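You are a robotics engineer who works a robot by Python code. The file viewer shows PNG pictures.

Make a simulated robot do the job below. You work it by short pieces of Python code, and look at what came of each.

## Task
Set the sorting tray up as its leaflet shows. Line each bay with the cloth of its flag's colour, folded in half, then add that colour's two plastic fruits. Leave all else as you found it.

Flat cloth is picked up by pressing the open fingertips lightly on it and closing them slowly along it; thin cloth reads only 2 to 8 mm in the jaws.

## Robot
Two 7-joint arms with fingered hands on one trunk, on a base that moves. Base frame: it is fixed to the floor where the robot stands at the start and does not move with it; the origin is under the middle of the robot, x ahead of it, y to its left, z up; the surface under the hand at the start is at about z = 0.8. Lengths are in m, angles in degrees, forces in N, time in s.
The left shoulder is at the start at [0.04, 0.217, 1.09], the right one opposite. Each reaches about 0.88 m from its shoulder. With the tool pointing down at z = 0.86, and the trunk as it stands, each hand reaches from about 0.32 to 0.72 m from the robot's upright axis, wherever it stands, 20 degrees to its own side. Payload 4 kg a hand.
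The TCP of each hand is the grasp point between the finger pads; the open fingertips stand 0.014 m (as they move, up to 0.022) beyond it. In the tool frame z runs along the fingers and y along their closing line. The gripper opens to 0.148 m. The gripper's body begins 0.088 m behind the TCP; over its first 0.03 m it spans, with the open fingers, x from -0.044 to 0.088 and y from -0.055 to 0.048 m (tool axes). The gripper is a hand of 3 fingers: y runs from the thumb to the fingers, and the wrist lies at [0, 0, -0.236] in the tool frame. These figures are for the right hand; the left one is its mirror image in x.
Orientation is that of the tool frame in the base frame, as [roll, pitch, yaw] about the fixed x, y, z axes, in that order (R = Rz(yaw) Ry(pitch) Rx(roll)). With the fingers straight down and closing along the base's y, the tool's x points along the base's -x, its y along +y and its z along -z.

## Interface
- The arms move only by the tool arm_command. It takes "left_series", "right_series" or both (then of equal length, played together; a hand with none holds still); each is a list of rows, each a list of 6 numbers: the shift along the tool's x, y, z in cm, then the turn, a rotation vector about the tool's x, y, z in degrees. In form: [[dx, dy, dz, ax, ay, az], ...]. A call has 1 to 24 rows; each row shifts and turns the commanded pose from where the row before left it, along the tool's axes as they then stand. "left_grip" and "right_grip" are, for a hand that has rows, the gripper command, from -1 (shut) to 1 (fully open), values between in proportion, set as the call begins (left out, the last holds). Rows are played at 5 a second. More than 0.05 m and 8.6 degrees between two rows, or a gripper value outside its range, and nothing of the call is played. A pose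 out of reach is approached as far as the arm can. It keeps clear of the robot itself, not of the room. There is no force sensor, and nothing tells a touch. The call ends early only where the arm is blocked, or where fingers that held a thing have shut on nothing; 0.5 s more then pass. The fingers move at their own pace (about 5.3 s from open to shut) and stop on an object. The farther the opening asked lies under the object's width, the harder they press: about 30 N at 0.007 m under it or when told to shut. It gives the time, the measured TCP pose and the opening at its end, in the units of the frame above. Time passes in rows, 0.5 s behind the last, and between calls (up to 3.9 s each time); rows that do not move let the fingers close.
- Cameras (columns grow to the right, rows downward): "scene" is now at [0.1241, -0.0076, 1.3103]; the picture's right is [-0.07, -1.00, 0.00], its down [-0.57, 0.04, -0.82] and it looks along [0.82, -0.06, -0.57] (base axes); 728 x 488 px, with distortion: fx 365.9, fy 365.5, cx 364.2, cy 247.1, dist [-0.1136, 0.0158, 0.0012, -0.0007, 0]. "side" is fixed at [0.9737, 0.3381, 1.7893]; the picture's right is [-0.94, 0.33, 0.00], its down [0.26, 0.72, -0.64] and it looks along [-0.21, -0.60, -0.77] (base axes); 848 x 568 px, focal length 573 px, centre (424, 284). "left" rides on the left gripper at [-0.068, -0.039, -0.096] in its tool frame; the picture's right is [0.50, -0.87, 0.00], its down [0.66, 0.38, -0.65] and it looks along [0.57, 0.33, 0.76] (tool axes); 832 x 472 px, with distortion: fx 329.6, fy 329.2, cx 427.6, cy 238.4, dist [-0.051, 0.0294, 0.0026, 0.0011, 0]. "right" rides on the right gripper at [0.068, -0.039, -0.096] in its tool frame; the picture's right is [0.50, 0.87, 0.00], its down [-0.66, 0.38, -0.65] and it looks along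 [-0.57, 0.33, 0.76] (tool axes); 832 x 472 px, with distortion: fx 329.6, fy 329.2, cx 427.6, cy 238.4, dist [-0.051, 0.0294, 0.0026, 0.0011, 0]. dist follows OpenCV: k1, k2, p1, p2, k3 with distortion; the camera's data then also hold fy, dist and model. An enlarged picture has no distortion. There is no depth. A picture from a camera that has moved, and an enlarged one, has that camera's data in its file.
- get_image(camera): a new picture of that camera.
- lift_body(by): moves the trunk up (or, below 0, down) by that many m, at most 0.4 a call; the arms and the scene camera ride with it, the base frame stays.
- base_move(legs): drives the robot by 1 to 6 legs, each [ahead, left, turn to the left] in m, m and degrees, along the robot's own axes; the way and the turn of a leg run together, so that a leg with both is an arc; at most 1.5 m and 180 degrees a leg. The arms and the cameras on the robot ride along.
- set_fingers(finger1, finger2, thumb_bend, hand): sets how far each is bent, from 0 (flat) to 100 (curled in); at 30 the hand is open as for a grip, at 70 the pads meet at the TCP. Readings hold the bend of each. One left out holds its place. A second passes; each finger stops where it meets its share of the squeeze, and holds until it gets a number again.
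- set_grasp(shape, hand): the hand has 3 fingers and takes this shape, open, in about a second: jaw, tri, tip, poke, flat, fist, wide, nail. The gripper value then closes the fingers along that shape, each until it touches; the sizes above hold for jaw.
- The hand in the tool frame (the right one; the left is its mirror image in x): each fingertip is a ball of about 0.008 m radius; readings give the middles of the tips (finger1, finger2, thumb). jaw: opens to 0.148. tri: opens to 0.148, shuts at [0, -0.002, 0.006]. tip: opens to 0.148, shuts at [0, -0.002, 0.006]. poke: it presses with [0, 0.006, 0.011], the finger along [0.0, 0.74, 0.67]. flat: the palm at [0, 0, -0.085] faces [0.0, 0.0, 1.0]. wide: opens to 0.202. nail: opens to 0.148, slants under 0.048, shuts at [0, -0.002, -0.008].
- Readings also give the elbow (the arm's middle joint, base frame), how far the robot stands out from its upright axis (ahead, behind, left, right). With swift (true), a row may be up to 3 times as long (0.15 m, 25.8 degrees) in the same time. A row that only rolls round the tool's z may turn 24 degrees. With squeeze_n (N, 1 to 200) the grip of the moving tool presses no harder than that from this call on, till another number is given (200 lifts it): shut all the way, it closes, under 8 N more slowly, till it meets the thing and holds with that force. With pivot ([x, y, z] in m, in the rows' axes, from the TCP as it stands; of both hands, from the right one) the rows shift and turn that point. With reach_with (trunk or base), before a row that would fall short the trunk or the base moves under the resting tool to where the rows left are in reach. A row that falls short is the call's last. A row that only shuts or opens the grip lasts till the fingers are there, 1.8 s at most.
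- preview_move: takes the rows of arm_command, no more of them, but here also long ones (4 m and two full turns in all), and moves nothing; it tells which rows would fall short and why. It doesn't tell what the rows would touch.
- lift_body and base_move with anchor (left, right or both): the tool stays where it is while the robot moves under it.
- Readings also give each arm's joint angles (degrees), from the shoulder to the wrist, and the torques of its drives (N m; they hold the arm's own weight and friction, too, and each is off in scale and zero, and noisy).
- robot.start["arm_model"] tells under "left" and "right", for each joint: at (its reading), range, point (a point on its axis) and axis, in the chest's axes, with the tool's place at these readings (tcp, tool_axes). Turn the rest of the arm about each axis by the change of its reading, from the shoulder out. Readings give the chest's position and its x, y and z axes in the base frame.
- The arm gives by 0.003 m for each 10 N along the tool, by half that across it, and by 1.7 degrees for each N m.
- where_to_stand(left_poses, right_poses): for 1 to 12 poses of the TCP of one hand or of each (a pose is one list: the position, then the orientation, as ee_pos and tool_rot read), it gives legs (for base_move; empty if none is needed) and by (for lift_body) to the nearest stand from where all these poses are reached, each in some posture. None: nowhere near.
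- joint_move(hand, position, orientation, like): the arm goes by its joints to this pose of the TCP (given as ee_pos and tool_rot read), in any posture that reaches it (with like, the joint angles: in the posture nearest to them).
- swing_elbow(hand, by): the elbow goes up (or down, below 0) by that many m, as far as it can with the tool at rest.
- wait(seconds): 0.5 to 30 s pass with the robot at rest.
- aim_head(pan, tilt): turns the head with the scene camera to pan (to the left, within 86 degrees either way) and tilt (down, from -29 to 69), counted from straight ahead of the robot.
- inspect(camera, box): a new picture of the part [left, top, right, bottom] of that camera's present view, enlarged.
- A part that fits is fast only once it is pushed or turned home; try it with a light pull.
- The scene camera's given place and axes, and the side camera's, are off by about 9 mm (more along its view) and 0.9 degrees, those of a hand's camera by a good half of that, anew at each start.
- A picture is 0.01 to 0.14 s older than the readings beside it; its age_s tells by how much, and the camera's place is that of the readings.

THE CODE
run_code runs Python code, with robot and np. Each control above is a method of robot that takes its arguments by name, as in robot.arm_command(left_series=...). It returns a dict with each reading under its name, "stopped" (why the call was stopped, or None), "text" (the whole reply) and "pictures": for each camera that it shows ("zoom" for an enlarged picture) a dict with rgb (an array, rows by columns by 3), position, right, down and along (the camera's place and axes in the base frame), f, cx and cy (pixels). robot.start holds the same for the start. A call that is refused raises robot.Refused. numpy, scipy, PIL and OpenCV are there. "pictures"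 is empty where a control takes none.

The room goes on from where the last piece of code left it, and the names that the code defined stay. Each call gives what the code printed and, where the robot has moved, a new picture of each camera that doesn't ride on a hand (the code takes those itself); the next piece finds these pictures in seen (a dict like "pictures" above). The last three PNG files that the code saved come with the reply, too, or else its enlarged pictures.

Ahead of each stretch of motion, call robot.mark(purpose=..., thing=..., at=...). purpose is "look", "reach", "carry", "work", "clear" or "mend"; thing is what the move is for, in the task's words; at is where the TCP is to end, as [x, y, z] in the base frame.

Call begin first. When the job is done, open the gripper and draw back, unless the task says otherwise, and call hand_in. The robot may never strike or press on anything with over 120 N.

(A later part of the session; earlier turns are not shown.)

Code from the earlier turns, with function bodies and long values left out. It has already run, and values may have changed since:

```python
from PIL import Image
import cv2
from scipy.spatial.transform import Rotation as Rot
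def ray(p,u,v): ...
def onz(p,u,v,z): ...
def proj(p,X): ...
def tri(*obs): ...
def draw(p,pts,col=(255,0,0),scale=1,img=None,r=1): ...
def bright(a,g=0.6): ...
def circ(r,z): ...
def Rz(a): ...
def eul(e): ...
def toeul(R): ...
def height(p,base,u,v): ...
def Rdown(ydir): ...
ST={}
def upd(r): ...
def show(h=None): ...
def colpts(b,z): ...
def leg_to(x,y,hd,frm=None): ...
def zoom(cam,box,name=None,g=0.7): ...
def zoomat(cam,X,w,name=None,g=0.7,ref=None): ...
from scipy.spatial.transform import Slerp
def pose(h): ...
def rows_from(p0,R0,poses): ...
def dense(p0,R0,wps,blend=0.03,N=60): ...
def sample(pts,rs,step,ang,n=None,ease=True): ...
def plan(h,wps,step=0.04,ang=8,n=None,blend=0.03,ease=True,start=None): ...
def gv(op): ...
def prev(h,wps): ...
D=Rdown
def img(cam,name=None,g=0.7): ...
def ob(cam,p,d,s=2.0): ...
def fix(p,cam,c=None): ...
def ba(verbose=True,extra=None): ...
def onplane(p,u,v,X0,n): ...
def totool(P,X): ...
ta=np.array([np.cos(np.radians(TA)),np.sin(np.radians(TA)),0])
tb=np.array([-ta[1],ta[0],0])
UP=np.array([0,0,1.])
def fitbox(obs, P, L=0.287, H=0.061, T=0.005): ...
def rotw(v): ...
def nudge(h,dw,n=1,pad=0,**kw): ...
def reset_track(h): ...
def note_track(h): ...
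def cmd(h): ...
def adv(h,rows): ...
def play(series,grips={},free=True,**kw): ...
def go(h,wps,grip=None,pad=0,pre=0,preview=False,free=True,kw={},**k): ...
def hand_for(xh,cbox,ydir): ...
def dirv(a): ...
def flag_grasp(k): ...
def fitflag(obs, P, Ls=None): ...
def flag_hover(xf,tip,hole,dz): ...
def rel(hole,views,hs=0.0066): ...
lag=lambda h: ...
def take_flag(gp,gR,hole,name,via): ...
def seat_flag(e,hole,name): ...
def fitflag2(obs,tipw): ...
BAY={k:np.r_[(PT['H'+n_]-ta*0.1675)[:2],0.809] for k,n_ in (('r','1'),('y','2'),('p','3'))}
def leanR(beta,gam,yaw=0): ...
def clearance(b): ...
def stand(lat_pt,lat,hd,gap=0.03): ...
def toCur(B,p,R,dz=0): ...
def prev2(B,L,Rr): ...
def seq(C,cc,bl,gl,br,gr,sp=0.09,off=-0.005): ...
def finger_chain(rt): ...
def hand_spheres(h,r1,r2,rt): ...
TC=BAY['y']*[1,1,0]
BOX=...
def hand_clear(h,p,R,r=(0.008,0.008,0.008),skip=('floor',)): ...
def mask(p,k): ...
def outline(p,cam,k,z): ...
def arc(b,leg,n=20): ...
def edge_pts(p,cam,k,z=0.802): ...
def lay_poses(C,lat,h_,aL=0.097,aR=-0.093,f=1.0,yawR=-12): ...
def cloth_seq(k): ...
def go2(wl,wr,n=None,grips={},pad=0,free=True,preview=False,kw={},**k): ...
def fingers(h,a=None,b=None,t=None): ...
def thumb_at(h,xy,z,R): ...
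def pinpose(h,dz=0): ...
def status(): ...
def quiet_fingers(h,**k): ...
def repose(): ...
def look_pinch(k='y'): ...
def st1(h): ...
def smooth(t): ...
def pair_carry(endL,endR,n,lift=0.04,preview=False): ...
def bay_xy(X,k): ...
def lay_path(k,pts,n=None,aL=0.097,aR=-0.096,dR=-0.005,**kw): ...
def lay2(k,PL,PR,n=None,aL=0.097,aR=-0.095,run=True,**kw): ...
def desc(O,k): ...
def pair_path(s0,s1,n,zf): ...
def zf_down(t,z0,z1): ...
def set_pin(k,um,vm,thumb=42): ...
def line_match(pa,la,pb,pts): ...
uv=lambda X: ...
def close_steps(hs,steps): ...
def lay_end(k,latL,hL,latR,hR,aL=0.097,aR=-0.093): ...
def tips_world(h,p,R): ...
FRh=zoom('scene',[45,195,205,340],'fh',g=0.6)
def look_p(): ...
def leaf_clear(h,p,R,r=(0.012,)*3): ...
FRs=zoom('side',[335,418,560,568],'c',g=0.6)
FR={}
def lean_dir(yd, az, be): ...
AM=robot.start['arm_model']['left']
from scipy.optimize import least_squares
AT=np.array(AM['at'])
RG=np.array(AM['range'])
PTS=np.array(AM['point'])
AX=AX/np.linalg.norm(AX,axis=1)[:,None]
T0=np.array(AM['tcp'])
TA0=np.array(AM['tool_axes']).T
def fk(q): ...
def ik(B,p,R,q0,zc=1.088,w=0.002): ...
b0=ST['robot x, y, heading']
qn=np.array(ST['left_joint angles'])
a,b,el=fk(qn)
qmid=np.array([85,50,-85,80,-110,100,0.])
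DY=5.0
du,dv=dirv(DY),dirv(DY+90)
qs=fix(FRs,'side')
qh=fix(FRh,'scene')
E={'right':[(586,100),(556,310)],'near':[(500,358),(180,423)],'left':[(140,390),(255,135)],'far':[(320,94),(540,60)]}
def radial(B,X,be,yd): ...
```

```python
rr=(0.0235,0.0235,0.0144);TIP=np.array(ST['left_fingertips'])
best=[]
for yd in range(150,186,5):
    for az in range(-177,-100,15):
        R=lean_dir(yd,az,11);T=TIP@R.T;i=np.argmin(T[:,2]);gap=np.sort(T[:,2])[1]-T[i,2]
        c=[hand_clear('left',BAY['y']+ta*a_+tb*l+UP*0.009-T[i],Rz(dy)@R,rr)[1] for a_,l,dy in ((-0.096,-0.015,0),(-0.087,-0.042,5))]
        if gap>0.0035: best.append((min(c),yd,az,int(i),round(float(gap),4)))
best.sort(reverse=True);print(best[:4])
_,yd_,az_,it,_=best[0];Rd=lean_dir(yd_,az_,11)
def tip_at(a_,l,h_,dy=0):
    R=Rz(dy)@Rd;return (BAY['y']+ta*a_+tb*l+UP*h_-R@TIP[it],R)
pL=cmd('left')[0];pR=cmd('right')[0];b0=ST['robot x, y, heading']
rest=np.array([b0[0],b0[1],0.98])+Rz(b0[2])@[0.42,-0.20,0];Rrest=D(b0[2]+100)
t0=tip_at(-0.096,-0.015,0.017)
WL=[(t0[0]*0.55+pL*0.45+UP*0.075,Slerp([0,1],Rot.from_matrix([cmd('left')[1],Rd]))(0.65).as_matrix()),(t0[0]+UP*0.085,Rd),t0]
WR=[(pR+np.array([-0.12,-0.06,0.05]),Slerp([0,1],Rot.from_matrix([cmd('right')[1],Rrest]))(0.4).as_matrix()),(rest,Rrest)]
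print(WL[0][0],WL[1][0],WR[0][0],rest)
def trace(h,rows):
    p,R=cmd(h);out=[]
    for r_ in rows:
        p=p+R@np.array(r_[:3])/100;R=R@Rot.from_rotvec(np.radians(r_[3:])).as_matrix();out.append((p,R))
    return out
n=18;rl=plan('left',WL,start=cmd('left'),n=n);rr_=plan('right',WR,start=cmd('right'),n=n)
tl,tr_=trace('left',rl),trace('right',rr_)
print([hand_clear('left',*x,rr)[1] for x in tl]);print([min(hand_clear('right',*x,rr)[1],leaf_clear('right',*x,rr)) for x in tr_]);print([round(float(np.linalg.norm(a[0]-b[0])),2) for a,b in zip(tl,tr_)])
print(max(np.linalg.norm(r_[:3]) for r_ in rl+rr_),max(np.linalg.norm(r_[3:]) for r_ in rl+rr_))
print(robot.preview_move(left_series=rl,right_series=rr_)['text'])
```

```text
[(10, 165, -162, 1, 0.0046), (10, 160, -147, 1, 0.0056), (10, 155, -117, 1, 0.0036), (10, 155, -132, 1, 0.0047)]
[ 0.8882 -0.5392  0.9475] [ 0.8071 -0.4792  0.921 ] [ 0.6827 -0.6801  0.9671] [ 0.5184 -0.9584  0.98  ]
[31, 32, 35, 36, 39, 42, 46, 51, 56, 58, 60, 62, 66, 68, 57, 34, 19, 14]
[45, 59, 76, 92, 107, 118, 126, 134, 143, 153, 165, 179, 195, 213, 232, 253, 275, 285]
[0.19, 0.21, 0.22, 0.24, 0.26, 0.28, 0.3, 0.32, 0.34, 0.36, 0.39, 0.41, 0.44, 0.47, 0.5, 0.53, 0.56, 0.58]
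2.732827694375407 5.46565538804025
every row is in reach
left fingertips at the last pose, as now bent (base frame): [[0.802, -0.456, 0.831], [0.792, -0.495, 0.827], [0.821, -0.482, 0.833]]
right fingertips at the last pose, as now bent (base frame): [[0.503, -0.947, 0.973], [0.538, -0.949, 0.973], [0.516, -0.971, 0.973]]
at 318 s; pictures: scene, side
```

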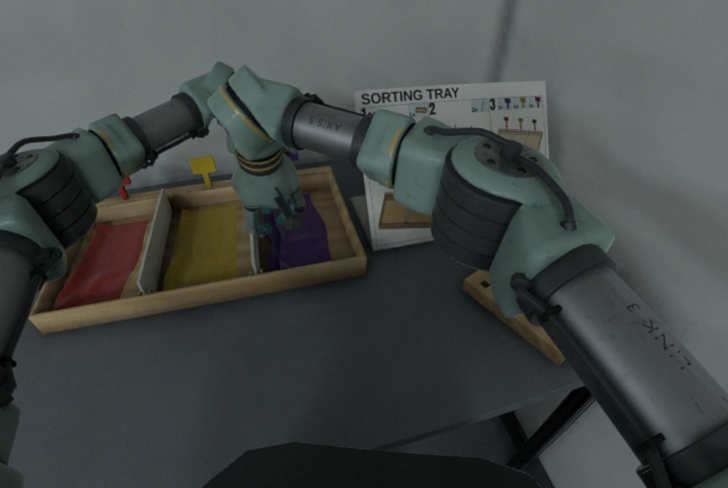

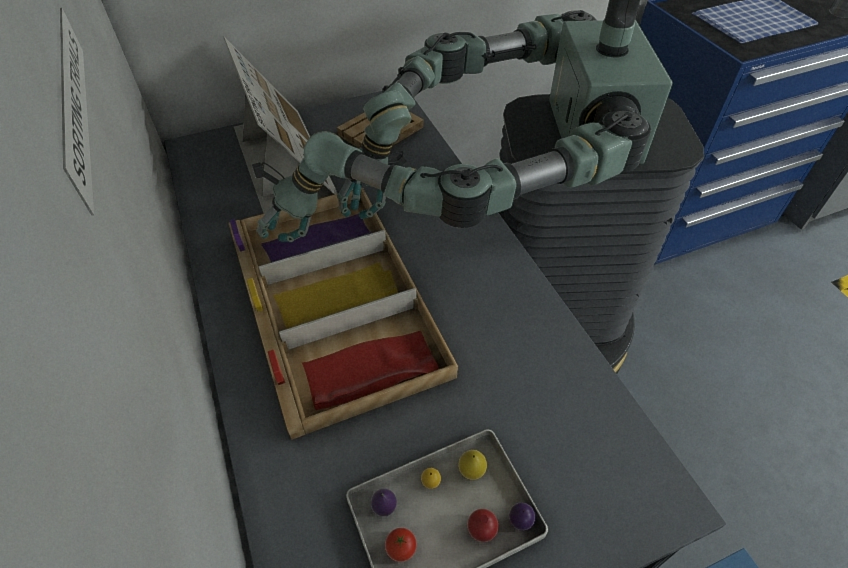

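```python
rest=np.array([b0[0],b0[1],0.98])+Rz(b0[2])@[0.43,-0.08,0]
WR[1]=(rest,Rrest);rr_=plan('right',WR,start=cmd('right'),n=n)
t=robot.preview_move(left_series=rl,right_series=rr_)['text'];print(t[:60])
if 'every row is in reach' in t:
    robot.mark(purpose='mend',thing='yellow cloth',at=[float(x) for x in tip_at(-0.096,-0.015,0.009)[0]])
    play({'left':rl,'right':rr_})
    go('left',[tip_at(-0.096,-0.015,0.0085)],n=2,free=False)
    print(bay_xy(tips_world('left',*pose('left'))[it],'y'),ST['right_elbow'])
    img('left','a');zoomat('side',BAY['y']-ta*0.05,130,'c',g=0.45)
```

```text
every row is in reach
left fingertips at the last pose, as n
left rows 18 at [ 0.8073 -0.479   0.836 ] meas-cmd mm [0.2 0.2 0. ] deg [ 0.02 -0.05  0.01] open 0.017
right rows 18 at [ 0.5636 -0.8466  0.9799] meas-cmd mm [ 0.6 -0.1 -0.1] deg [ 0.09 -0.11 -0.3 ] open 0.0134
left rows 2 at [ 0.8072 -0.4795  0.8283] meas-cmd mm [ 0.1 -0.3  0.8] deg [ 0.02 -0.05  0.01] open 0.017
[-0.096 -0.015  0.011] [0.426, -1.088, 1.1709]
at 324 s; pictures: scene, side, a.png, c.png
```

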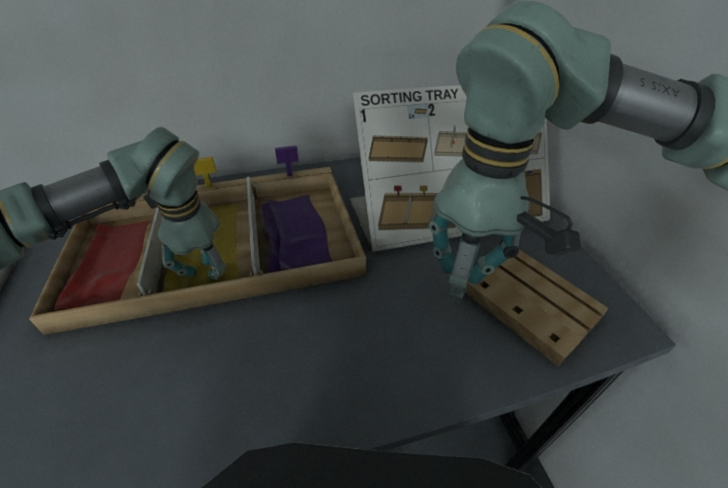

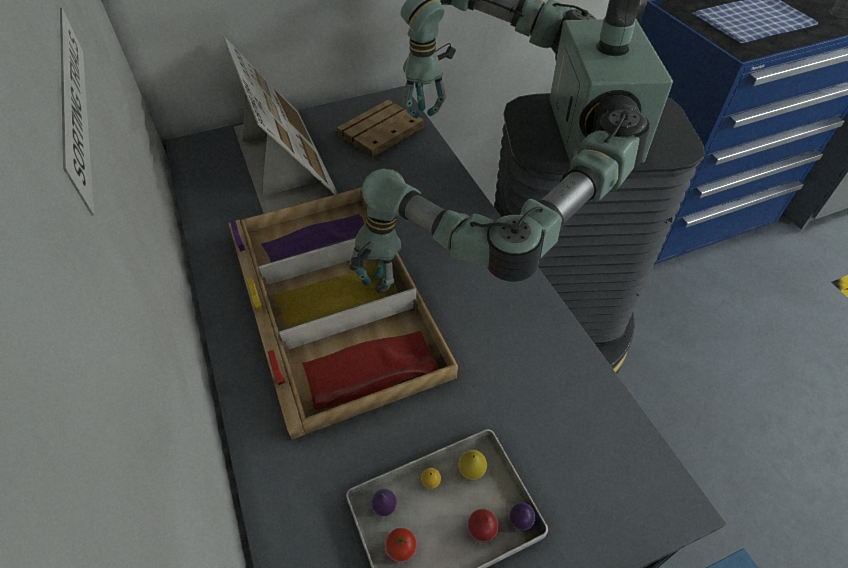

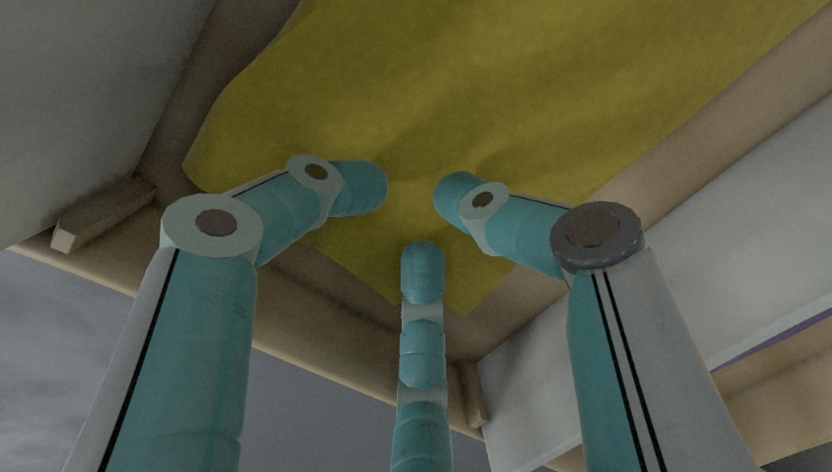

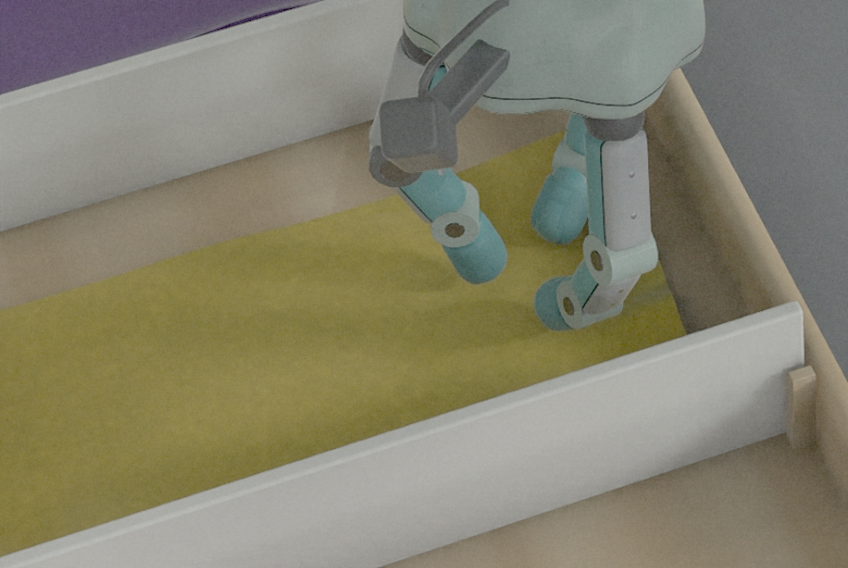

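```python
go('left',[tip_at(-0.091,-0.029,0.008,2.5)],n=4,free=False)
pl_=zoom('left',[300,180,600,400],'a',g=0.5);pz=zoomat('side',BAY['y'],170,'c',g=0.45);img('left','b');
```

```text
left rows 4 at [ 0.8119 -0.4921  0.8275] meas-cmd mm [-0.3  0.2  0.5] deg [-0.13  0.19  0.13] open 0.017
at 325 s; pictures: scene, side, a.png, c.png, b.png
```

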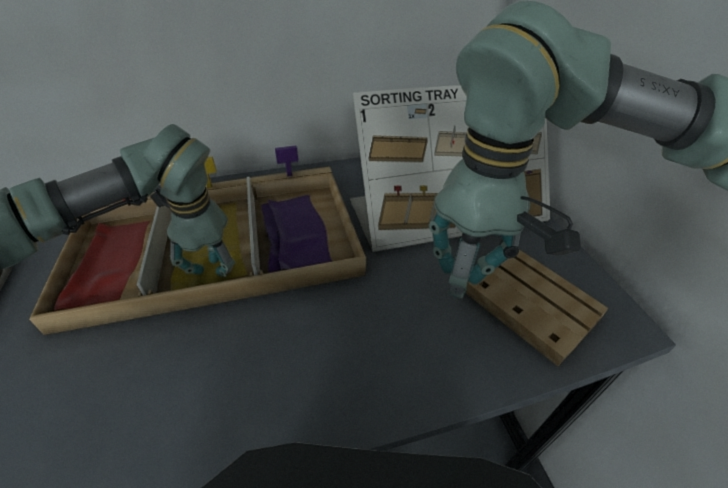

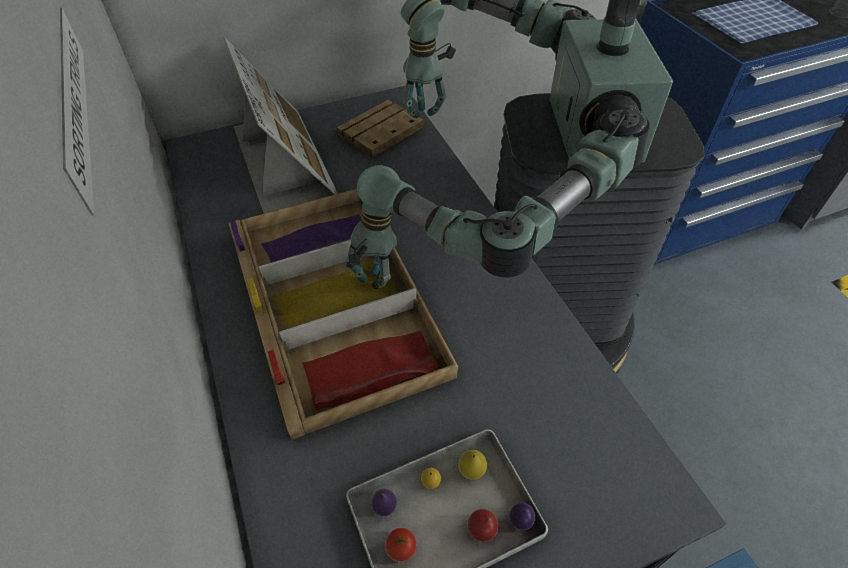

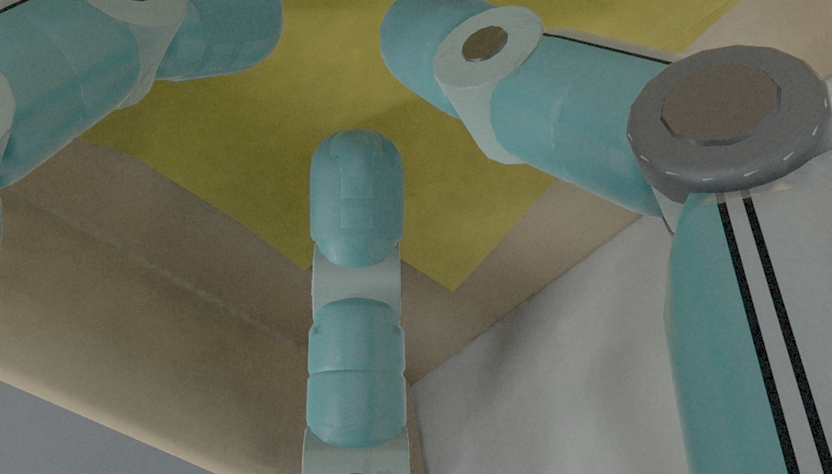

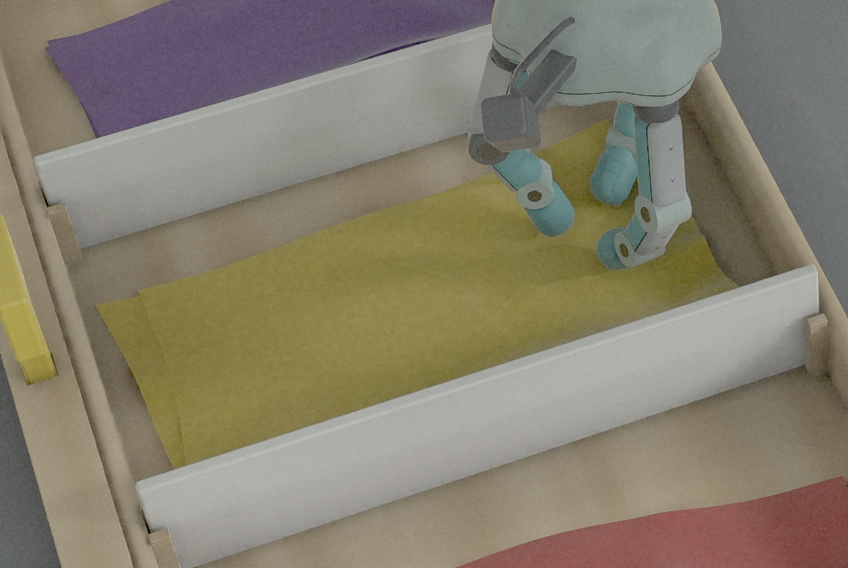

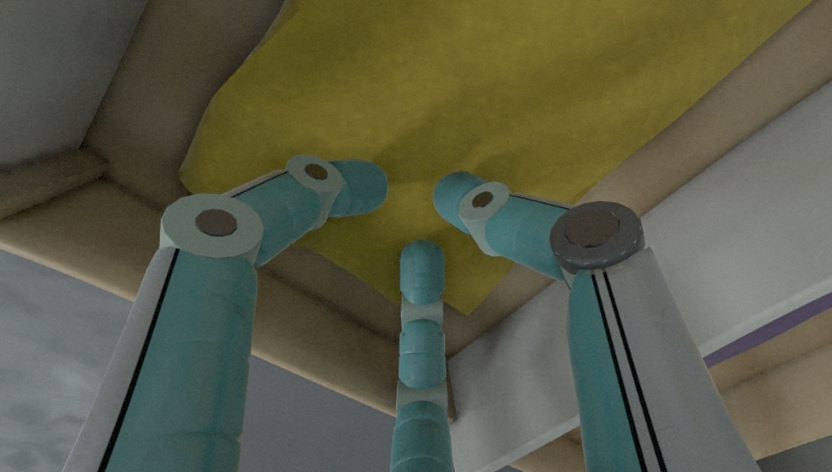

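```python
BF=stand([0.9,-0.295,0],0,-53,0.033);print(BF)
b0=ST['robot x, y, heading'];lg=leg_to(*BF);print(lg,[round(clearance(b),3) for b in arc(b0,lg,10)])
for fr,hd in ((0.5,-35),(0.5,-28),(0.65,-30)):
    m=(b0[0]+(BF[0]-b0[0])*fr-0.02,b0[1]+(BF[1]-b0[1])*fr,hd);l1=leg_to(*m);l2=leg_to(*BF,frm=m)
    print(m,min(clearance(b) for b in arc(b0,l1)+arc(m,l2)))
DBOX=[((0.695,-0.033),(0.003,0.104)),((0.974,-0.033),(0.003,0.104)),((0.8345,-0.134),(0.142,0.003)),((0.8345,0.068),(0.142,0.003))]
def dish_clear(p,R,r,others):
    S_=hand_spheres('left',*r);X=np.array(p)+S_[:,:3]@R.T;L=np.c_[X@du,X@dv,X[:,2]];out={}
    for i,(c,h_) in enumerate(DBOX):
        q=np.abs(L-[c[0],c[1],0.814])-[h_[0],h_[1],0.0145];out['wall%d'%i]=(np.linalg.norm(np.maximum(q,0),axis=1)+np.minimum(q.max(1),0)-S_[:,3]).min()
    for k in others:
        f=FR[k];out[k]=min((np.linalg.norm(X-f['c'],axis=1)-S_[:,3]-f['r']-0.001).min(),(np.linalg.norm(X-(f['top']-UP*0.012),axis=1)-S_[:,3]-0.012).min())
    k=min(out,key=out.get);return k,round(out[k]*1000,1)
ORDER=['pomegranate','tomato','pear','small yellow','plum','fig']
for j,k in enumerate(ORDER):
    f=FR[k];r_=f['r']+0.008+0.006;p=f['c']+UP*(0.006-0.002)
    print(k,[(yd,)+dish_clear(p,D(yd),(r_,)*3,ORDER[j+1:]) for yd in range(90,210,15)])
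```

```text
(0.17905959858936493, -0.33278288543335566, -53)
[-0.1784380154858334, 0.26167687654500066, -36.0] [np.float64(0.034), np.float64(0.041), np.float64(0.045), np.float64(0.047), np.float64(0.048), np.float64(0.048), np.float64(0.046), np.float64(0.044), np.float64(0.04), np.float64(0.033)]
(0.1571297992946825, -0.4885414427166778, -35) 0.027737492395745418
(0.1571297992946825, -0.4885414427166778, -28) 0.027212213574291037
(0.15770873908308722, -0.44181387553168117, -30) 0.02746215568460636
pomegranate [(90, 'plum', np.float64(-1.1)), (105, 'plum', np.float64(-9.6)), (120, 'plum', np.float64(-10.0)), (135, 'plum', np.float64(-1.9)), (150, 'wall3', np.float64(-1.9)), (165, 'wall3', np.float64(-1.5)), (180, 'wall3', np.float64(1.5)), (195, 'wall3', np.float64(6.5))]
tomato [(90, 'fig', np.float64(-6.7)), (105, 'fig', np.float64(-5.3)), (120, 'fig', np.float64(3.8)), (135, 'wall1', np.float64(7.7)), (150, 'wall1', np.float64(0.4)), (165, 'wall1', np.float64(-3.7)), (180, 'wall1', np.float64(-5.9)), (195, 'wall1', np.float64(-5.5))]
pear [(90, 'wall2', np.float64(-4.8)), (105, 'wall2', np.float64(-4.6)), (120, 'wall2', np.float64(-2.1)), (135, 'wall2', np.float64(3.0)), (150, 'wall0', np.float64(7.0)), (165, 'small yellow', np.float64(5.5)), (180, 'wall2', np.float64(1.2)), (195, 'wall2', np.float64(-3.2))]
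small yellow [(90, 'wall2', np.float64(-11.5)), (105, 'wall2', np.float64(-11.5)), (120, 'wall2', np.float64(-8.4)), (135, 'wall2', np.float64(-5.7)), (150, 'wall2', np.float64(1.0)), (165, 'wall2', np.float64(-1.4)), (180, 'wall2', np.float64(-7.3)), (195, 'wall2', np.float64(-9.7))]
plum [(90, 'wall0', np.float64(-10.5)), (105, 'wall0', np.float64(-7.3)), (120, 'wall0', np.float64(-5.3)), (135, 'wall3', np.float64(-7.7)), (150, 'wall3', np.float64(-9.8)), (165, 'wall0', np.float64(-9.8)), (180, 'wall3', np.float64(-6.4)), (195, 'wall0', np.float64(-8.0))]
fig [(90, 'wall2', np.float64(-8.4)), (105, 'wall2', np.float64(-8.4)), (120, 'wall2', np.float64(-6.2)), (135, 'wall2', np.float64(-1.6)), (150, 'wall1', np.float64(1.1)), (165, 'wall1', np.float64(-3.1)), (180, 'wall1', np.float64(-4.4)), (195, 'wall2', np.float64(-7.4))]
at 325 s; pictures: none, as the robot has not moved
```

```python
def grasp_pose(k,yd,az,be,dz,off=(0,0)):
    R=lean_dir(yd,az,be);c=FR[k]['c']+UP*dz+du*off[0]+dv*off[1];return (c-R[:,2]*0.006,R)
CAND={}
for j,k in enumerate(ORDER):
    f=FR[k];r_=f['r']+0.008+0.005;res=[]
    for yd in range(80,215,5):
        for az,be in [(0,0)]+[(az,be) for az in range(-180,180,30) for be in (7,14)]:
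            for dz in (-0.001,0.002,0.005):
                p,R=grasp_pose(k,yd,az,be,dz);c=dish_clear(p,R,(r_,)*3,ORDER[j+1:]);res.append((float(c[1]),c[0],yd,az,be,dz))
    CAND[k]=res;print(k)
    for be in (0,7,14):
        print('  ',be,[max([r for r in res if r[4]==be and r[5]==dz]) for dz in (-0.001,0.002,0.005)])
```

```text
pomegranate
   0 [(7.5, 'wall3', 195, 0, 0, -0.001), (9.5, 'wall3', 195, 0, 0, 0.002), (11.3, 'wall3', 195, 0, 0, 0.005)]
   7 [(11.9, 'wall3', 195, -60, 7, -0.001), (13.3, 'wall3', 195, -30, 7, 0.002), (14.5, 'plum', 195, -30, 7, 0.005)]
   14 [(13.4, 'pear', 195, -30, 14, -0.001), (14.5, 'wall3', 190, -30, 14, 0.002), (16.2, 'pear', 190, -30, 14, 0.005)]
tomato
   0 [(11.5, 'wall1', 130, 0, 0, -0.001), (13.1, 'fig', 130, 0, 0, 0.002), (14.3, 'fig', 130, 0, 0, 0.005)]
   7 [(14.8, 'fig', 130, 120, 7, -0.001), (15.8, 'fig', 130, 120, 7, 0.002), (16.9, 'fig', 130, 120, 7, 0.005)]
   14 [(16.5, 'wall3', 130, 120, 14, -0.001), (17.8, 'wall1', 130, 120, 14, 0.002), (19.0, 'wall1', 135, 150, 14, 0.005)]
pear
   0 [(9.5, 'wall0', 155, 0, 0, -0.001), (11.6, 'wall0', 155, 0, 0, 0.002), (13.5, 'wall0', 155, 0, 0, 0.005)]
   7 [(12.2, 'wall0', 150, 60, 7, -0.001), (14.2, 'wall0', 150, 60, 7, 0.002), (15.7, 'wall2', 150, 60, 7, 0.005)]
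   14 [(12.8, 'small yellow', 155, 90, 14, -0.001), (14.6, 'small yellow', 155, 90, 14, 0.002), (16.4, 'small yellow', 155, 90, 14, 0.005)]
small yellow
   0 [(4.7, 'wall2', 155, 0, 0, -0.001), (6.4, 'wall2', 155, 0, 0, 0.002), (8.0, 'wall2', 155, 0, 0, 0.005)]
   7 [(7.8, 'wall2', 155, 90, 7, -0.001), (9.0, 'wall2', 155, 90, 7, 0.002), (10.4, 'wall2', 155, 90, 7, 0.005)]
   14 [(10.4, 'wall2', 155, 90, 14, -0.001), (11.4, 'wall2', 155, 90, 14, 0.002), (12.4, 'wall2', 155, 90, 14, 0.005)]
plum
   0 [(-4.7, 'wall3', 185, 0, 0, -0.001), (-3.0, 'wall3', 185, 0, 0, 0.002), (-1.0, 'wall3', 185, 0, 0, 0.005)]
   7 [(-2.3, 'wall0', 190, -30, 7, -0.001), (-0.6, 'wall0', 190, -30, 7, 0.002), (1.2, 'wall3', 185, 0, 7, 0.005)]
   14 [(0.2, 'wall0', 190, -30, 14, -0.001), (1.8, 'wall0', 190, -30, 14, 0.002), (3.0, 'wall0', 195, -30, 14, 0.005)]
fig
   0 [(4.1, 'wall2', 145, 0, 0, -0.001), (5.8, 'wall2', 145, 0, 0, 0.002), (7.7, 'wall2', 145, 0, 0, 0.005)]
   7 [(8.0, 'wall2', 145, 150, 7, -0.001), (9.5, 'wall2', 145, 150, 7, 0.002), (11.1, 'wall2', 145, 150, 7, 0.005)]
   14 [(11.3, 'wall2', 145, 150, 14, -0.001), (12.7, 'wall2', 145, 120, 14, 0.002), (14.1, 'wall2', 145, 120, 14, 0.005)]
at 325 s; pictures: none, as the robot has not moved
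```

```python
p,R=cmd('left');up=p+UP*0.115+tb*0.02
robot.mark(purpose='clear',thing='yellow cloth',at=[float(x) for x in up])
go('left',[(p+UP*0.035,R),(up,D(165))],n=6,blend=0.015)
pz=zoomat('side',BAY['y'],170,'c',g=0.45)
robot.mark(purpose='reach',thing='red fruit (pomegranate)',at=[float(x) for x in FR['pomegranate']['c']])
r=upd(robot.base_move(legs=[lg]));reset_track('left');reset_track('right')
show();print(clearance(ST['robot x, y, heading']))
```

```text
left rows 6 at [ 0.8107 -0.473   0.9424] meas-cmd mm [-0.3 -0.7  0.4] deg [ 0.04 -0.22 -0.  ] open 0.017
t 329.6
robot x, y, heading [0.1785, -0.3357, -52.9]
chest position [0.1855, -0.3367, 1.0907]
left_ee_pos [0.7969, -0.5677, 0.9431]
left_tool_rot [-179.8, 0.0, -140.9]
left_opening 0.017
left_joint angles [98.6, 47.9, -87.4, 79.3, -129.3, 123.7, -9.3]
left_elbow [0.737, -0.295, 1.133]
right_ee_pos [0.3772, -0.7247, 0.98]
right_tool_rot [180.0, 0.1, 136.9]
right_opening 0.0134
right_joint angles [103.0, 26.3, -83.0, 109.4, -116.4, 120.9, 123.6]
right_elbow [0.124, -0.842, 1.172]
0.03359818074243005
at 330 s; pictures: scene, side, c.png
```

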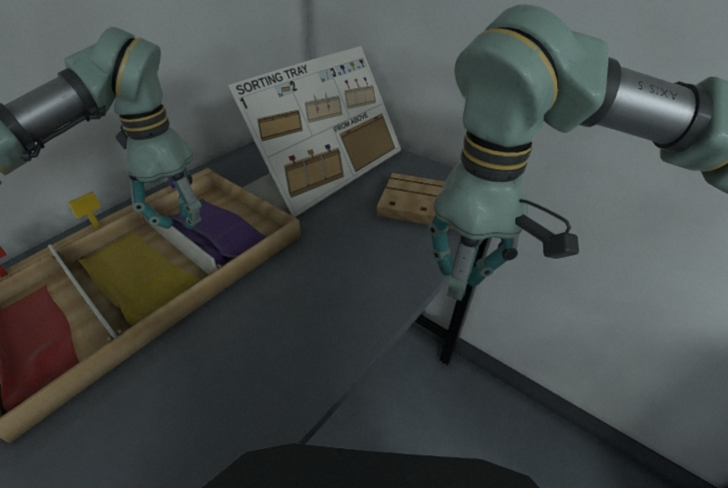

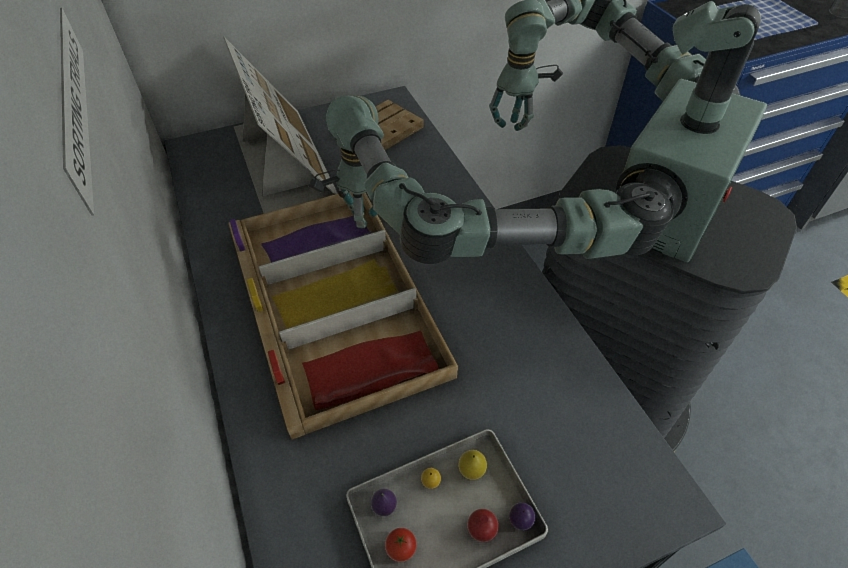

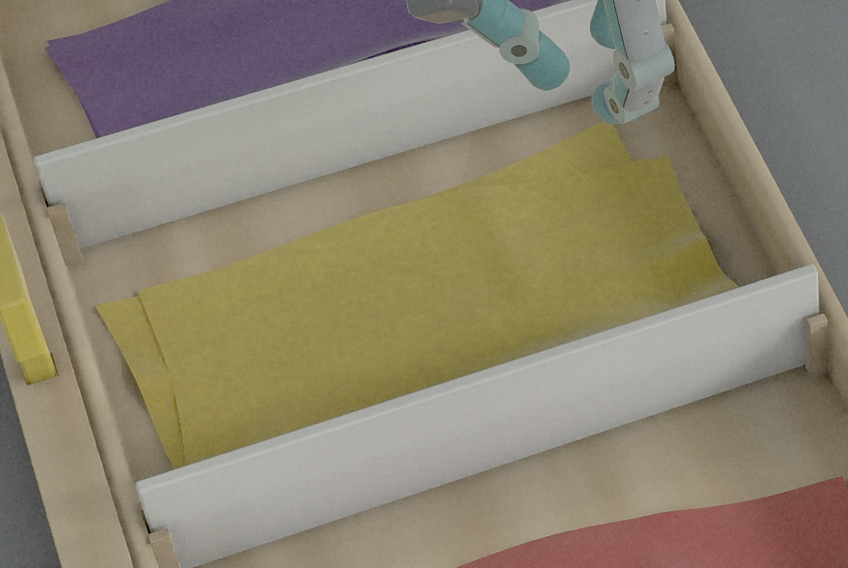

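```python
robot.mark(purpose='look',thing='fruit dish and tray',at=[float(x) for x in pose('left')[0]])
upd(robot.aim_head(pan=62,tilt=38))
BF=tuple(ST['robot x, y, heading'])
GP={'pomegranate':(195,0,0,0.0),'tomato':(130,190,6,0.0),'pear':(155,0,0,-0.001),'small yellow':(155,0,0,0.001),'plum':(187,-30,6,0.004),'fig':(145,145,14,-0.001)}
SPOT={'pomegranate':('r',-0.050,0.003),'tomato':('r',0.048,0.000),'pear':('y',-0.048,0.0),'small yellow':('y',0.045,0.002),'plum':('p',-0.058,0.003),'fig':('p',0.032,0.003)}
def place_pose(k,dy,dzp=0.0075):
    p,R=grasp_pose(k,*GP[k]);b,a_,l=SPOT[k];c=BAY[b]+ta*a_+tb*l;c[2]=FR[k]['c'][2]+dzp
    return (c+Rz(dy)@(p-FR[k]['c']),Rz(dy)@R)
for j,k in enumerate(ORDER):
    r_=FR[k]['r']+0.013;p,R=grasp_pose(k,*GP[k]);q,e,ea,_=ik(BF,p,R,qmid)
    print(k,dish_clear(p,R,(r_,)*3,ORDER[j+1:]),q.round(0),'%.3f'%e)
    for dy in (-75,-60,-45,-30,-15,0,15):
        pp,Rp=place_pose(k,dy);q,e,ea,_=ik(BF,pp+UP*0.05,Rp,qmid);print('    ',dy,hand_clear('left',pp,Rp,(r_,)*3),q[[1,3,6]].round(0),'%.3f'%e)
```

```text
pomegranate ('wall3', np.float64(8.2)) [  82.  126.  -94.   85. -113.   96.   -3.] 0.000
     -75 ('d1', 31, 17) [ 89. 102. -34.] 0.000
     -60 ('left', 26, 17) [ 89. 102. -19.] 0.000
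     -45 ('left', 24, 17) [ 89. 102.  -4.] 0.000
     -30 ('left', 25, 17) [ 89. 102.  11.] 0.000
     -15 ('left', 29, 17) [ 89. 102.  26.] 0.000
     0 ('d1', 27, 17) [ 89. 102.  41.] 0.000
     15 ('d1', 25, 17) [ 89. 102.  56.] 0.000
tomato ('fig', np.float64(12.3)) [  79.  106.  -92.   55. -108.   90.  -75.] 0.000
     -75 ('left', 26, 10) [  83.   78. -112.] 0.000
     -60 ('d1', 30, 10) [ 84.  80. -96.] 0.000
     -45 ('d1', 25, 10) [ 83.  81. -80.] 0.000
     -30 ('d1', 24, 10) [ 83.  82. -64.] 0.000
     -15 ('d1', 26, 10) [ 83.  82. -49.] 0.000
     0 ('flag0', 30, 10) [ 82.  82. -34.] 0.000
     15 ('left', 28, 10) [ 81.  81. -20.] 0.000
pear ('wall0', np.float64(9.5)) [  78.  126.  -92.  105. -114.   93.  -21.] 0.000
     -75 ('d2', 23, 15) [ 60.  83. -60.] 0.000
     -60 ('d2', 21, 15) [ 60.  83. -45.] 0.000
     -45 ('d2', 24, 15) [ 61.  83. -31.] 0.000
     -30 ('d1', 28, 15) [ 61.  83. -16.] 0.000
     -15 ('d1', 23, 15) [61. 83. -1.] 0.000
     0 ('d1', 21, 15) [61. 83. 13.] 0.000
     15 ('d1', 24, 15) [61. 83. 27.] 0.000
small yellow ('wall2', np.float64(5.8)) [  78.  114.  -91.   87. -113.   94.  -28.] 0.000
     -75 ('d2', 27, 12) [ 52.  52. -82.] 0.000
     -60 ('d2', 26, 12) [ 52.  52. -67.] 0.000
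     -45 ('flag1', 18, 12) [ 52.  52. -53.] 0.000
     -30 ('flag1', 16, 12) [ 52.  52. -38.] 0.000
     -15 ('flag1', 19, 12) [ 53.  52. -23.] 0.000
     0 ('d1', 22, 12) [53. 52. -8.] 0.000
     15 ('d1', 24, 12) [53. 52.  6.] 0.000
plum ('wall0', np.float64(0.8)) [  77.  133.  -95.   95. -114.   97.   -8.] 0.000
     -75 ('near', 28, 17) [ 18.  22. -50.] 0.000
     -60 ('near', 27, 17) [ 13.  11. -43.] 0.001
     -45 ('d2', 27, 17) [ 14.  11. -29.] 0.003
     -30 ('d2', 26, 17) [ 14.  11. -15.] 0.004
     -15 ('d2', 28, 17) [15. 11. -0.] 0.004
     0 ('d2', 34, 17) [16. 11. 15.] 0.004
     15 ('right', 33, 17) [16. 11. 29.] 0.003
fig ('wall2', np.float64(11.4)) [  87.  109.  -96.   68. -104.   83.  -49.] 0.000
     -75 ('d2', 18, 8) [  25.   11. -102.] 0.015
     -60 ('d2', 28, 8) [ 25.  11. -86.] 0.009
     -45 ('d2', 29, 8) [ 24.  11. -70.] 0.004
     -30 ('d2', 19, 8) [ 26.  17. -50.] 0.000
     -15 ('d2', 13, 8) [ 29.  27. -26.] 0.000
     0 ('d2', 11, 8) [28. 29. -9.] 0.000
     15 ('d2', 13, 8) [26. 26.  5.] 0.000
at 331 s; pictures: scene, side
```

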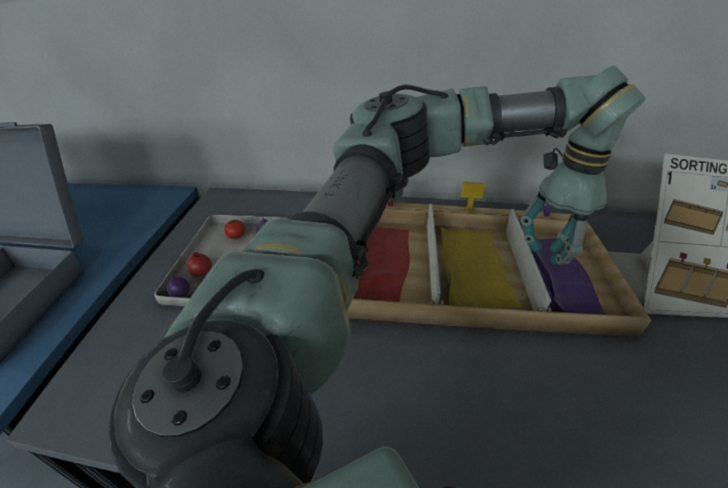

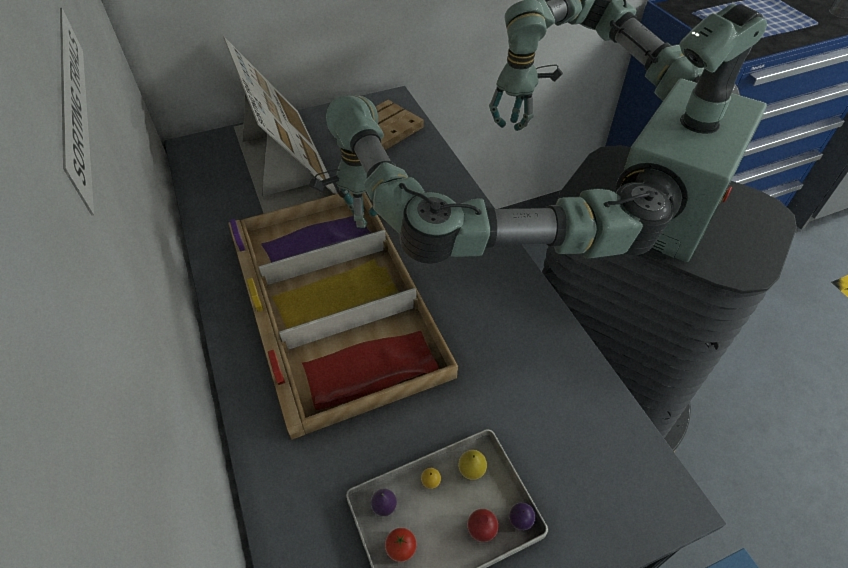

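```python
def check_rows(rows):
    t=robot.preview_move(left_series=rows[:24])['text'];ok='every row is in reach' in t
    if not ok: print(t)
    return ok
def clear_along(rows,r_,others,own=None):
    T=trace('left',rows);a=[hand_clear('left',*x,(r_,)*3) for x in T];b=[dish_clear(*x,(r_,)*3,others) for x in T]
    return min(a,key=lambda x:x[1])[:2],min(b,key=lambda x:x[1])
def to_fruit(k,stop=0.06,margin=0.005,via=(),step=0.045):
    p,R=grasp_pose(k,*GP[k]);r_=FR[k]['r']+0.008+margin
    W=list(via)+[(p+UP*0.105,R),(p+UP*stop,R)]
    rows=plan('left',W,start=cmd('left'),step=step,blend=0.04)
    print(len(rows),clear_along(rows,r_,ORDER[ORDER.index(k)+1:]))
    if check_rows(rows):
        robot.mark(purpose='reach',thing=NAME[k],at=[float(x) for x in p])
        play({'left':rows},{'left':gv(2*(r_-0.008))});return True
NAME={'pomegranate':'red fruit (pomegranate)','tomato':'red fruit (tomato)','pear':'yellow fruit (pear)','small yellow':'yellow fruit (small plum)','plum':'purple fruit (plum)','fig':'purple fruit (fig)'}
def overlay(k,name='a'):
    pl=robot.get_image(camera='left')['pictures']['left'];q=fix(pl,'left');im=np.ascontiguousarray(bright(pl['rgb'],0.6))
    for kk in ORDER[ORDER.index(k):]:
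        c=FR[kk]['c'];d=c-q['position'];d/=np.linalg.norm(d);e1=np.cross(d,UP);e1/=np.linalg.norm(e1);e2=np.cross(d,e1)
        P=proj(q,[c+FR[kk]['r']*(e1*np.cos(t)+e2*np.sin(t)) for t in np.linspace(0,6.28,40)])
        for x in P:
            if np.all(np.abs(x)<3000): cv2.circle(im,(int(round(x[0])),int(round(x[1]))),1,(0,255,0),-1)
    Image.fromarray(im).resize((1248,708)).save(name+'.png')
to_fruit('pomegranate',0.06);overlay('pomegranate');print(ST['left_fingertips'],ST['left_joint angles'],ST['left_elbow'])
```

```text
17 (('d1', 58), ('plum', np.float64(44.1)))
left rows 17 at [0.7854 0.0814 0.8931] meas-cmd mm [ 0.1 -0.5  0.5] deg [ 0.05  0.22 -0.1 ] open 0.0594
[[-0.0332, 0.0196, 0.0056], [0.0329, 0.0196, 0.0062], [-0.0004, -0.0381, 0.0061]] [94.5, 126.7, -82.4, 85.7, -138.2, 126.1, -18.2] [0.509, 0.107, 1.08]
at 335 s; pictures: scene, side, a.png
```

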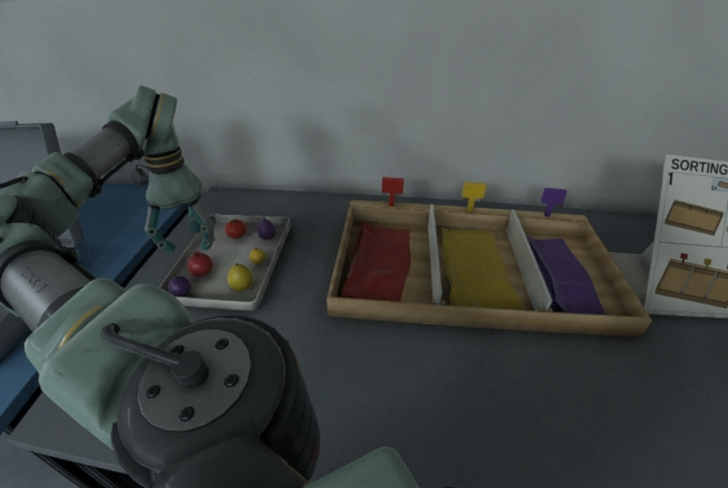

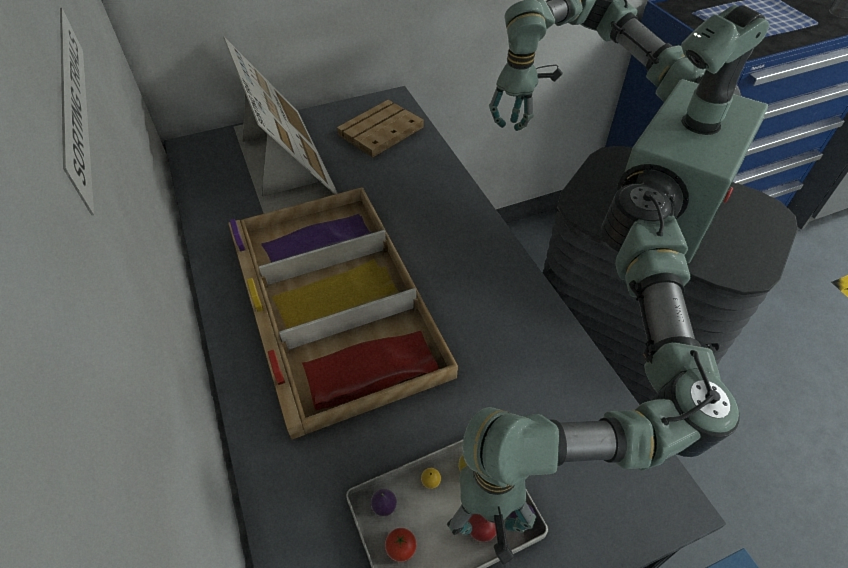

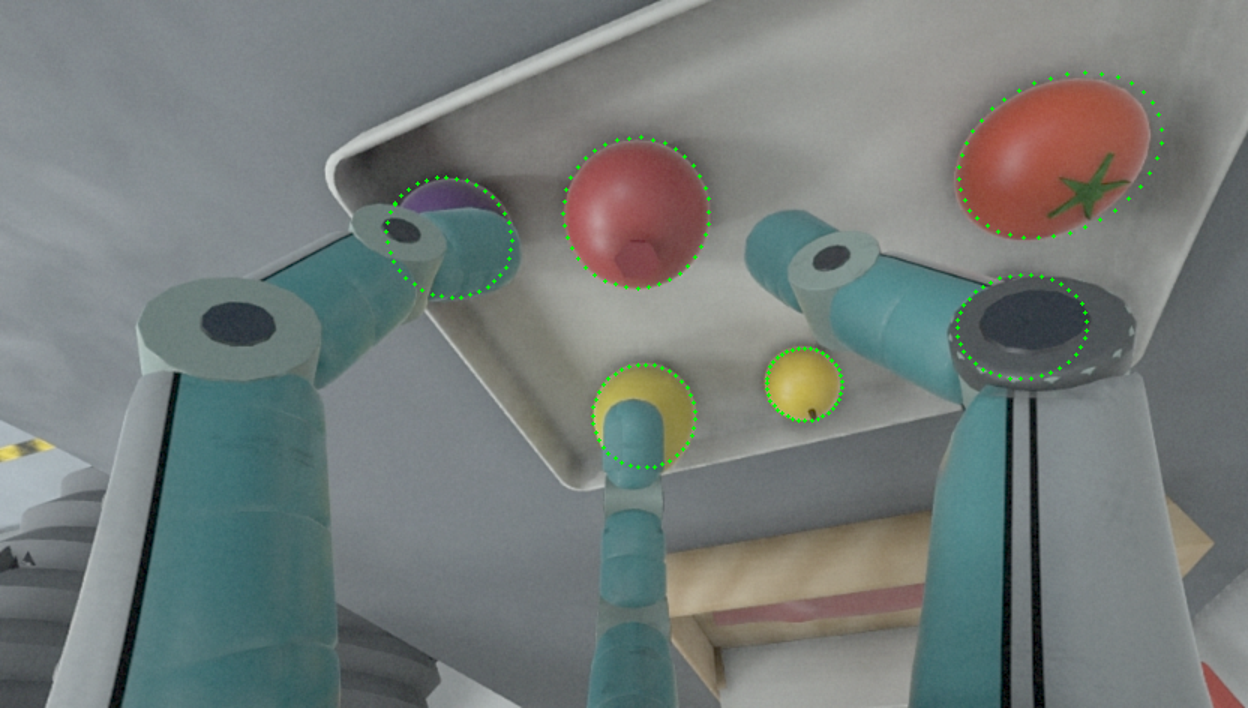

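```python
def take(k,n=5):
    p,R=grasp_pose(k,*GP[k]);go('left',[(p,R)],n=n,free=False)
    lag=pose('left')[0][2]-cmd('left')[0][2]
    if lag>0.002: print('touching something',lag);return False
    play({'left':[[0.]*6]*2},{'left':-1},free=False,squeeze_n=10)
    print('opening',ST['left_opening'],'expected',round(2*FR[k]['r'],4),ST['left_fingertips']);return abs(ST['left_opening']-2*FR[k]['r'])<0.006
ok=take('pomegranate');print(ok);img('left','a');
```

```text
left rows 5 at [0.7855 0.0814 0.8327] meas-cmd mm [ 0.2 -0.5  0.1] deg [ 0.12 -0.07 -0.  ] open 0.0594
left rows 2 at [0.7855 0.0812 0.8328] meas-cmd mm [ 0.2 -0.7  0.2] deg [ 0.15 -0.17 -0.  ] open 0.0422
opening 0.0422 expected 0.0498 [[-0.0245, 0.0154, 0.0062], [0.0277, 0.0162, 0.0052], [-0.0002, -0.0271, 0.0065]]
False
at 338 s; pictures: scene, side, a.png
```

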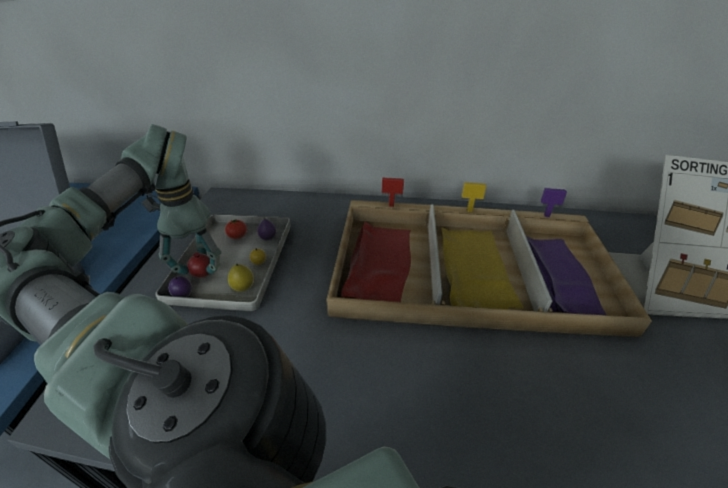

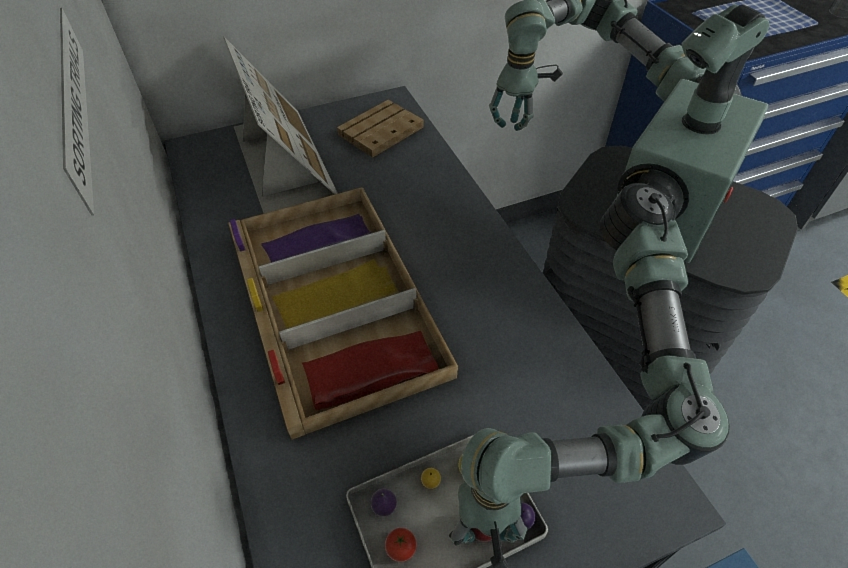

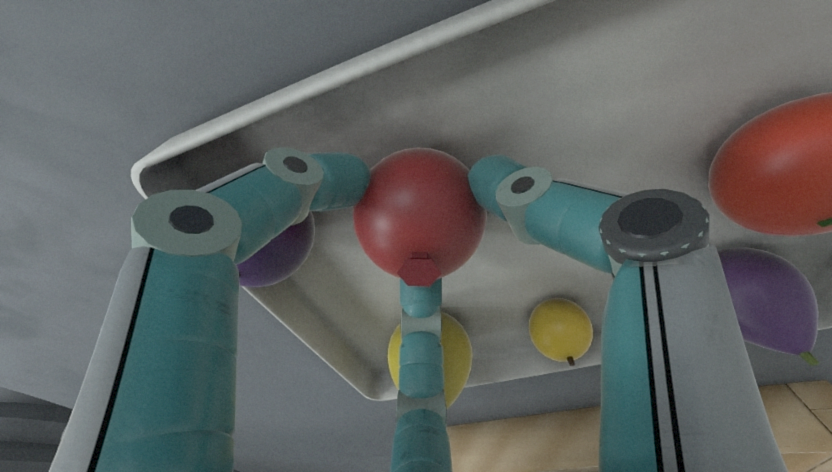

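```python
DYP={'pomegranate':-30,'tomato':0,'pear':-30,'small yellow':-5,'plum':-90,'fig':-22}
def carry(k,stop=0.004,H=0.10):
    p0,R0=cmd('left');pp,Rp=place_pose(k,DYP[k])
    W=[(p0+UP*H,R0),(pp+UP*(H-0.0075),Rp),(pp+UP*stop,Rp)]
    rows=plan('left',W,start=cmd('left'),step=0.04,blend=0.045)
    T=trace('left',rows);fc=[p+R@(R0.T@(FR[k]['c']-p0)) for p,R in T]
    def fclear(c):
        Xl=np.array([(c-TC)@ta,(c-TC)@tb,(c-TC)[2]]);d=[np.linalg.norm(np.maximum(np.abs(Xl-b[:3])-b[3:],0)) for kk,b in BOX.items() if kk!='floor']
        d+=[np.linalg.norm(c-FR[o]['c'])-FR[o]['r'] for o in ORDER[ORDER.index(k)+1:]]+[np.linalg.norm(c-FR[o]['top']) for o in ORDER[ORDER.index(k)+1:]]
        return min(d)-FR[k]['r']
    print(len(rows),clear_along(rows,FR[k]['r']+0.008,ORDER[ORDER.index(k)+1:]),'fruit',round(min(fclear(c) for c in fc[1:])*1000))
    if check_rows(rows):
        robot.mark(purpose='carry',thing=NAME[k],at=[float(x) for x in pp])
        play({'left':rows});print(ST['left_fingertips']);return True
carry('pomegranate');img('left','a');zoomat('side',BAY['r'],200,'c',g=0.5);
```

```text
15 (('left', 29), ('plum', np.float64(20.1))) fruit 44
left rows 15 at [ 0.8267 -0.2887  0.8442] meas-cmd mm [-0.2 -0.4  0.1] deg [-0.19  0.05  0.1 ] open 0.0426
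[[-0.0236, 0.0147, 0.0049], [0.0269, 0.0156, 0.0058], [-0.0002, -0.0271, 0.0065]]
at 342 s; pictures: scene, side, a.png, c.png
```

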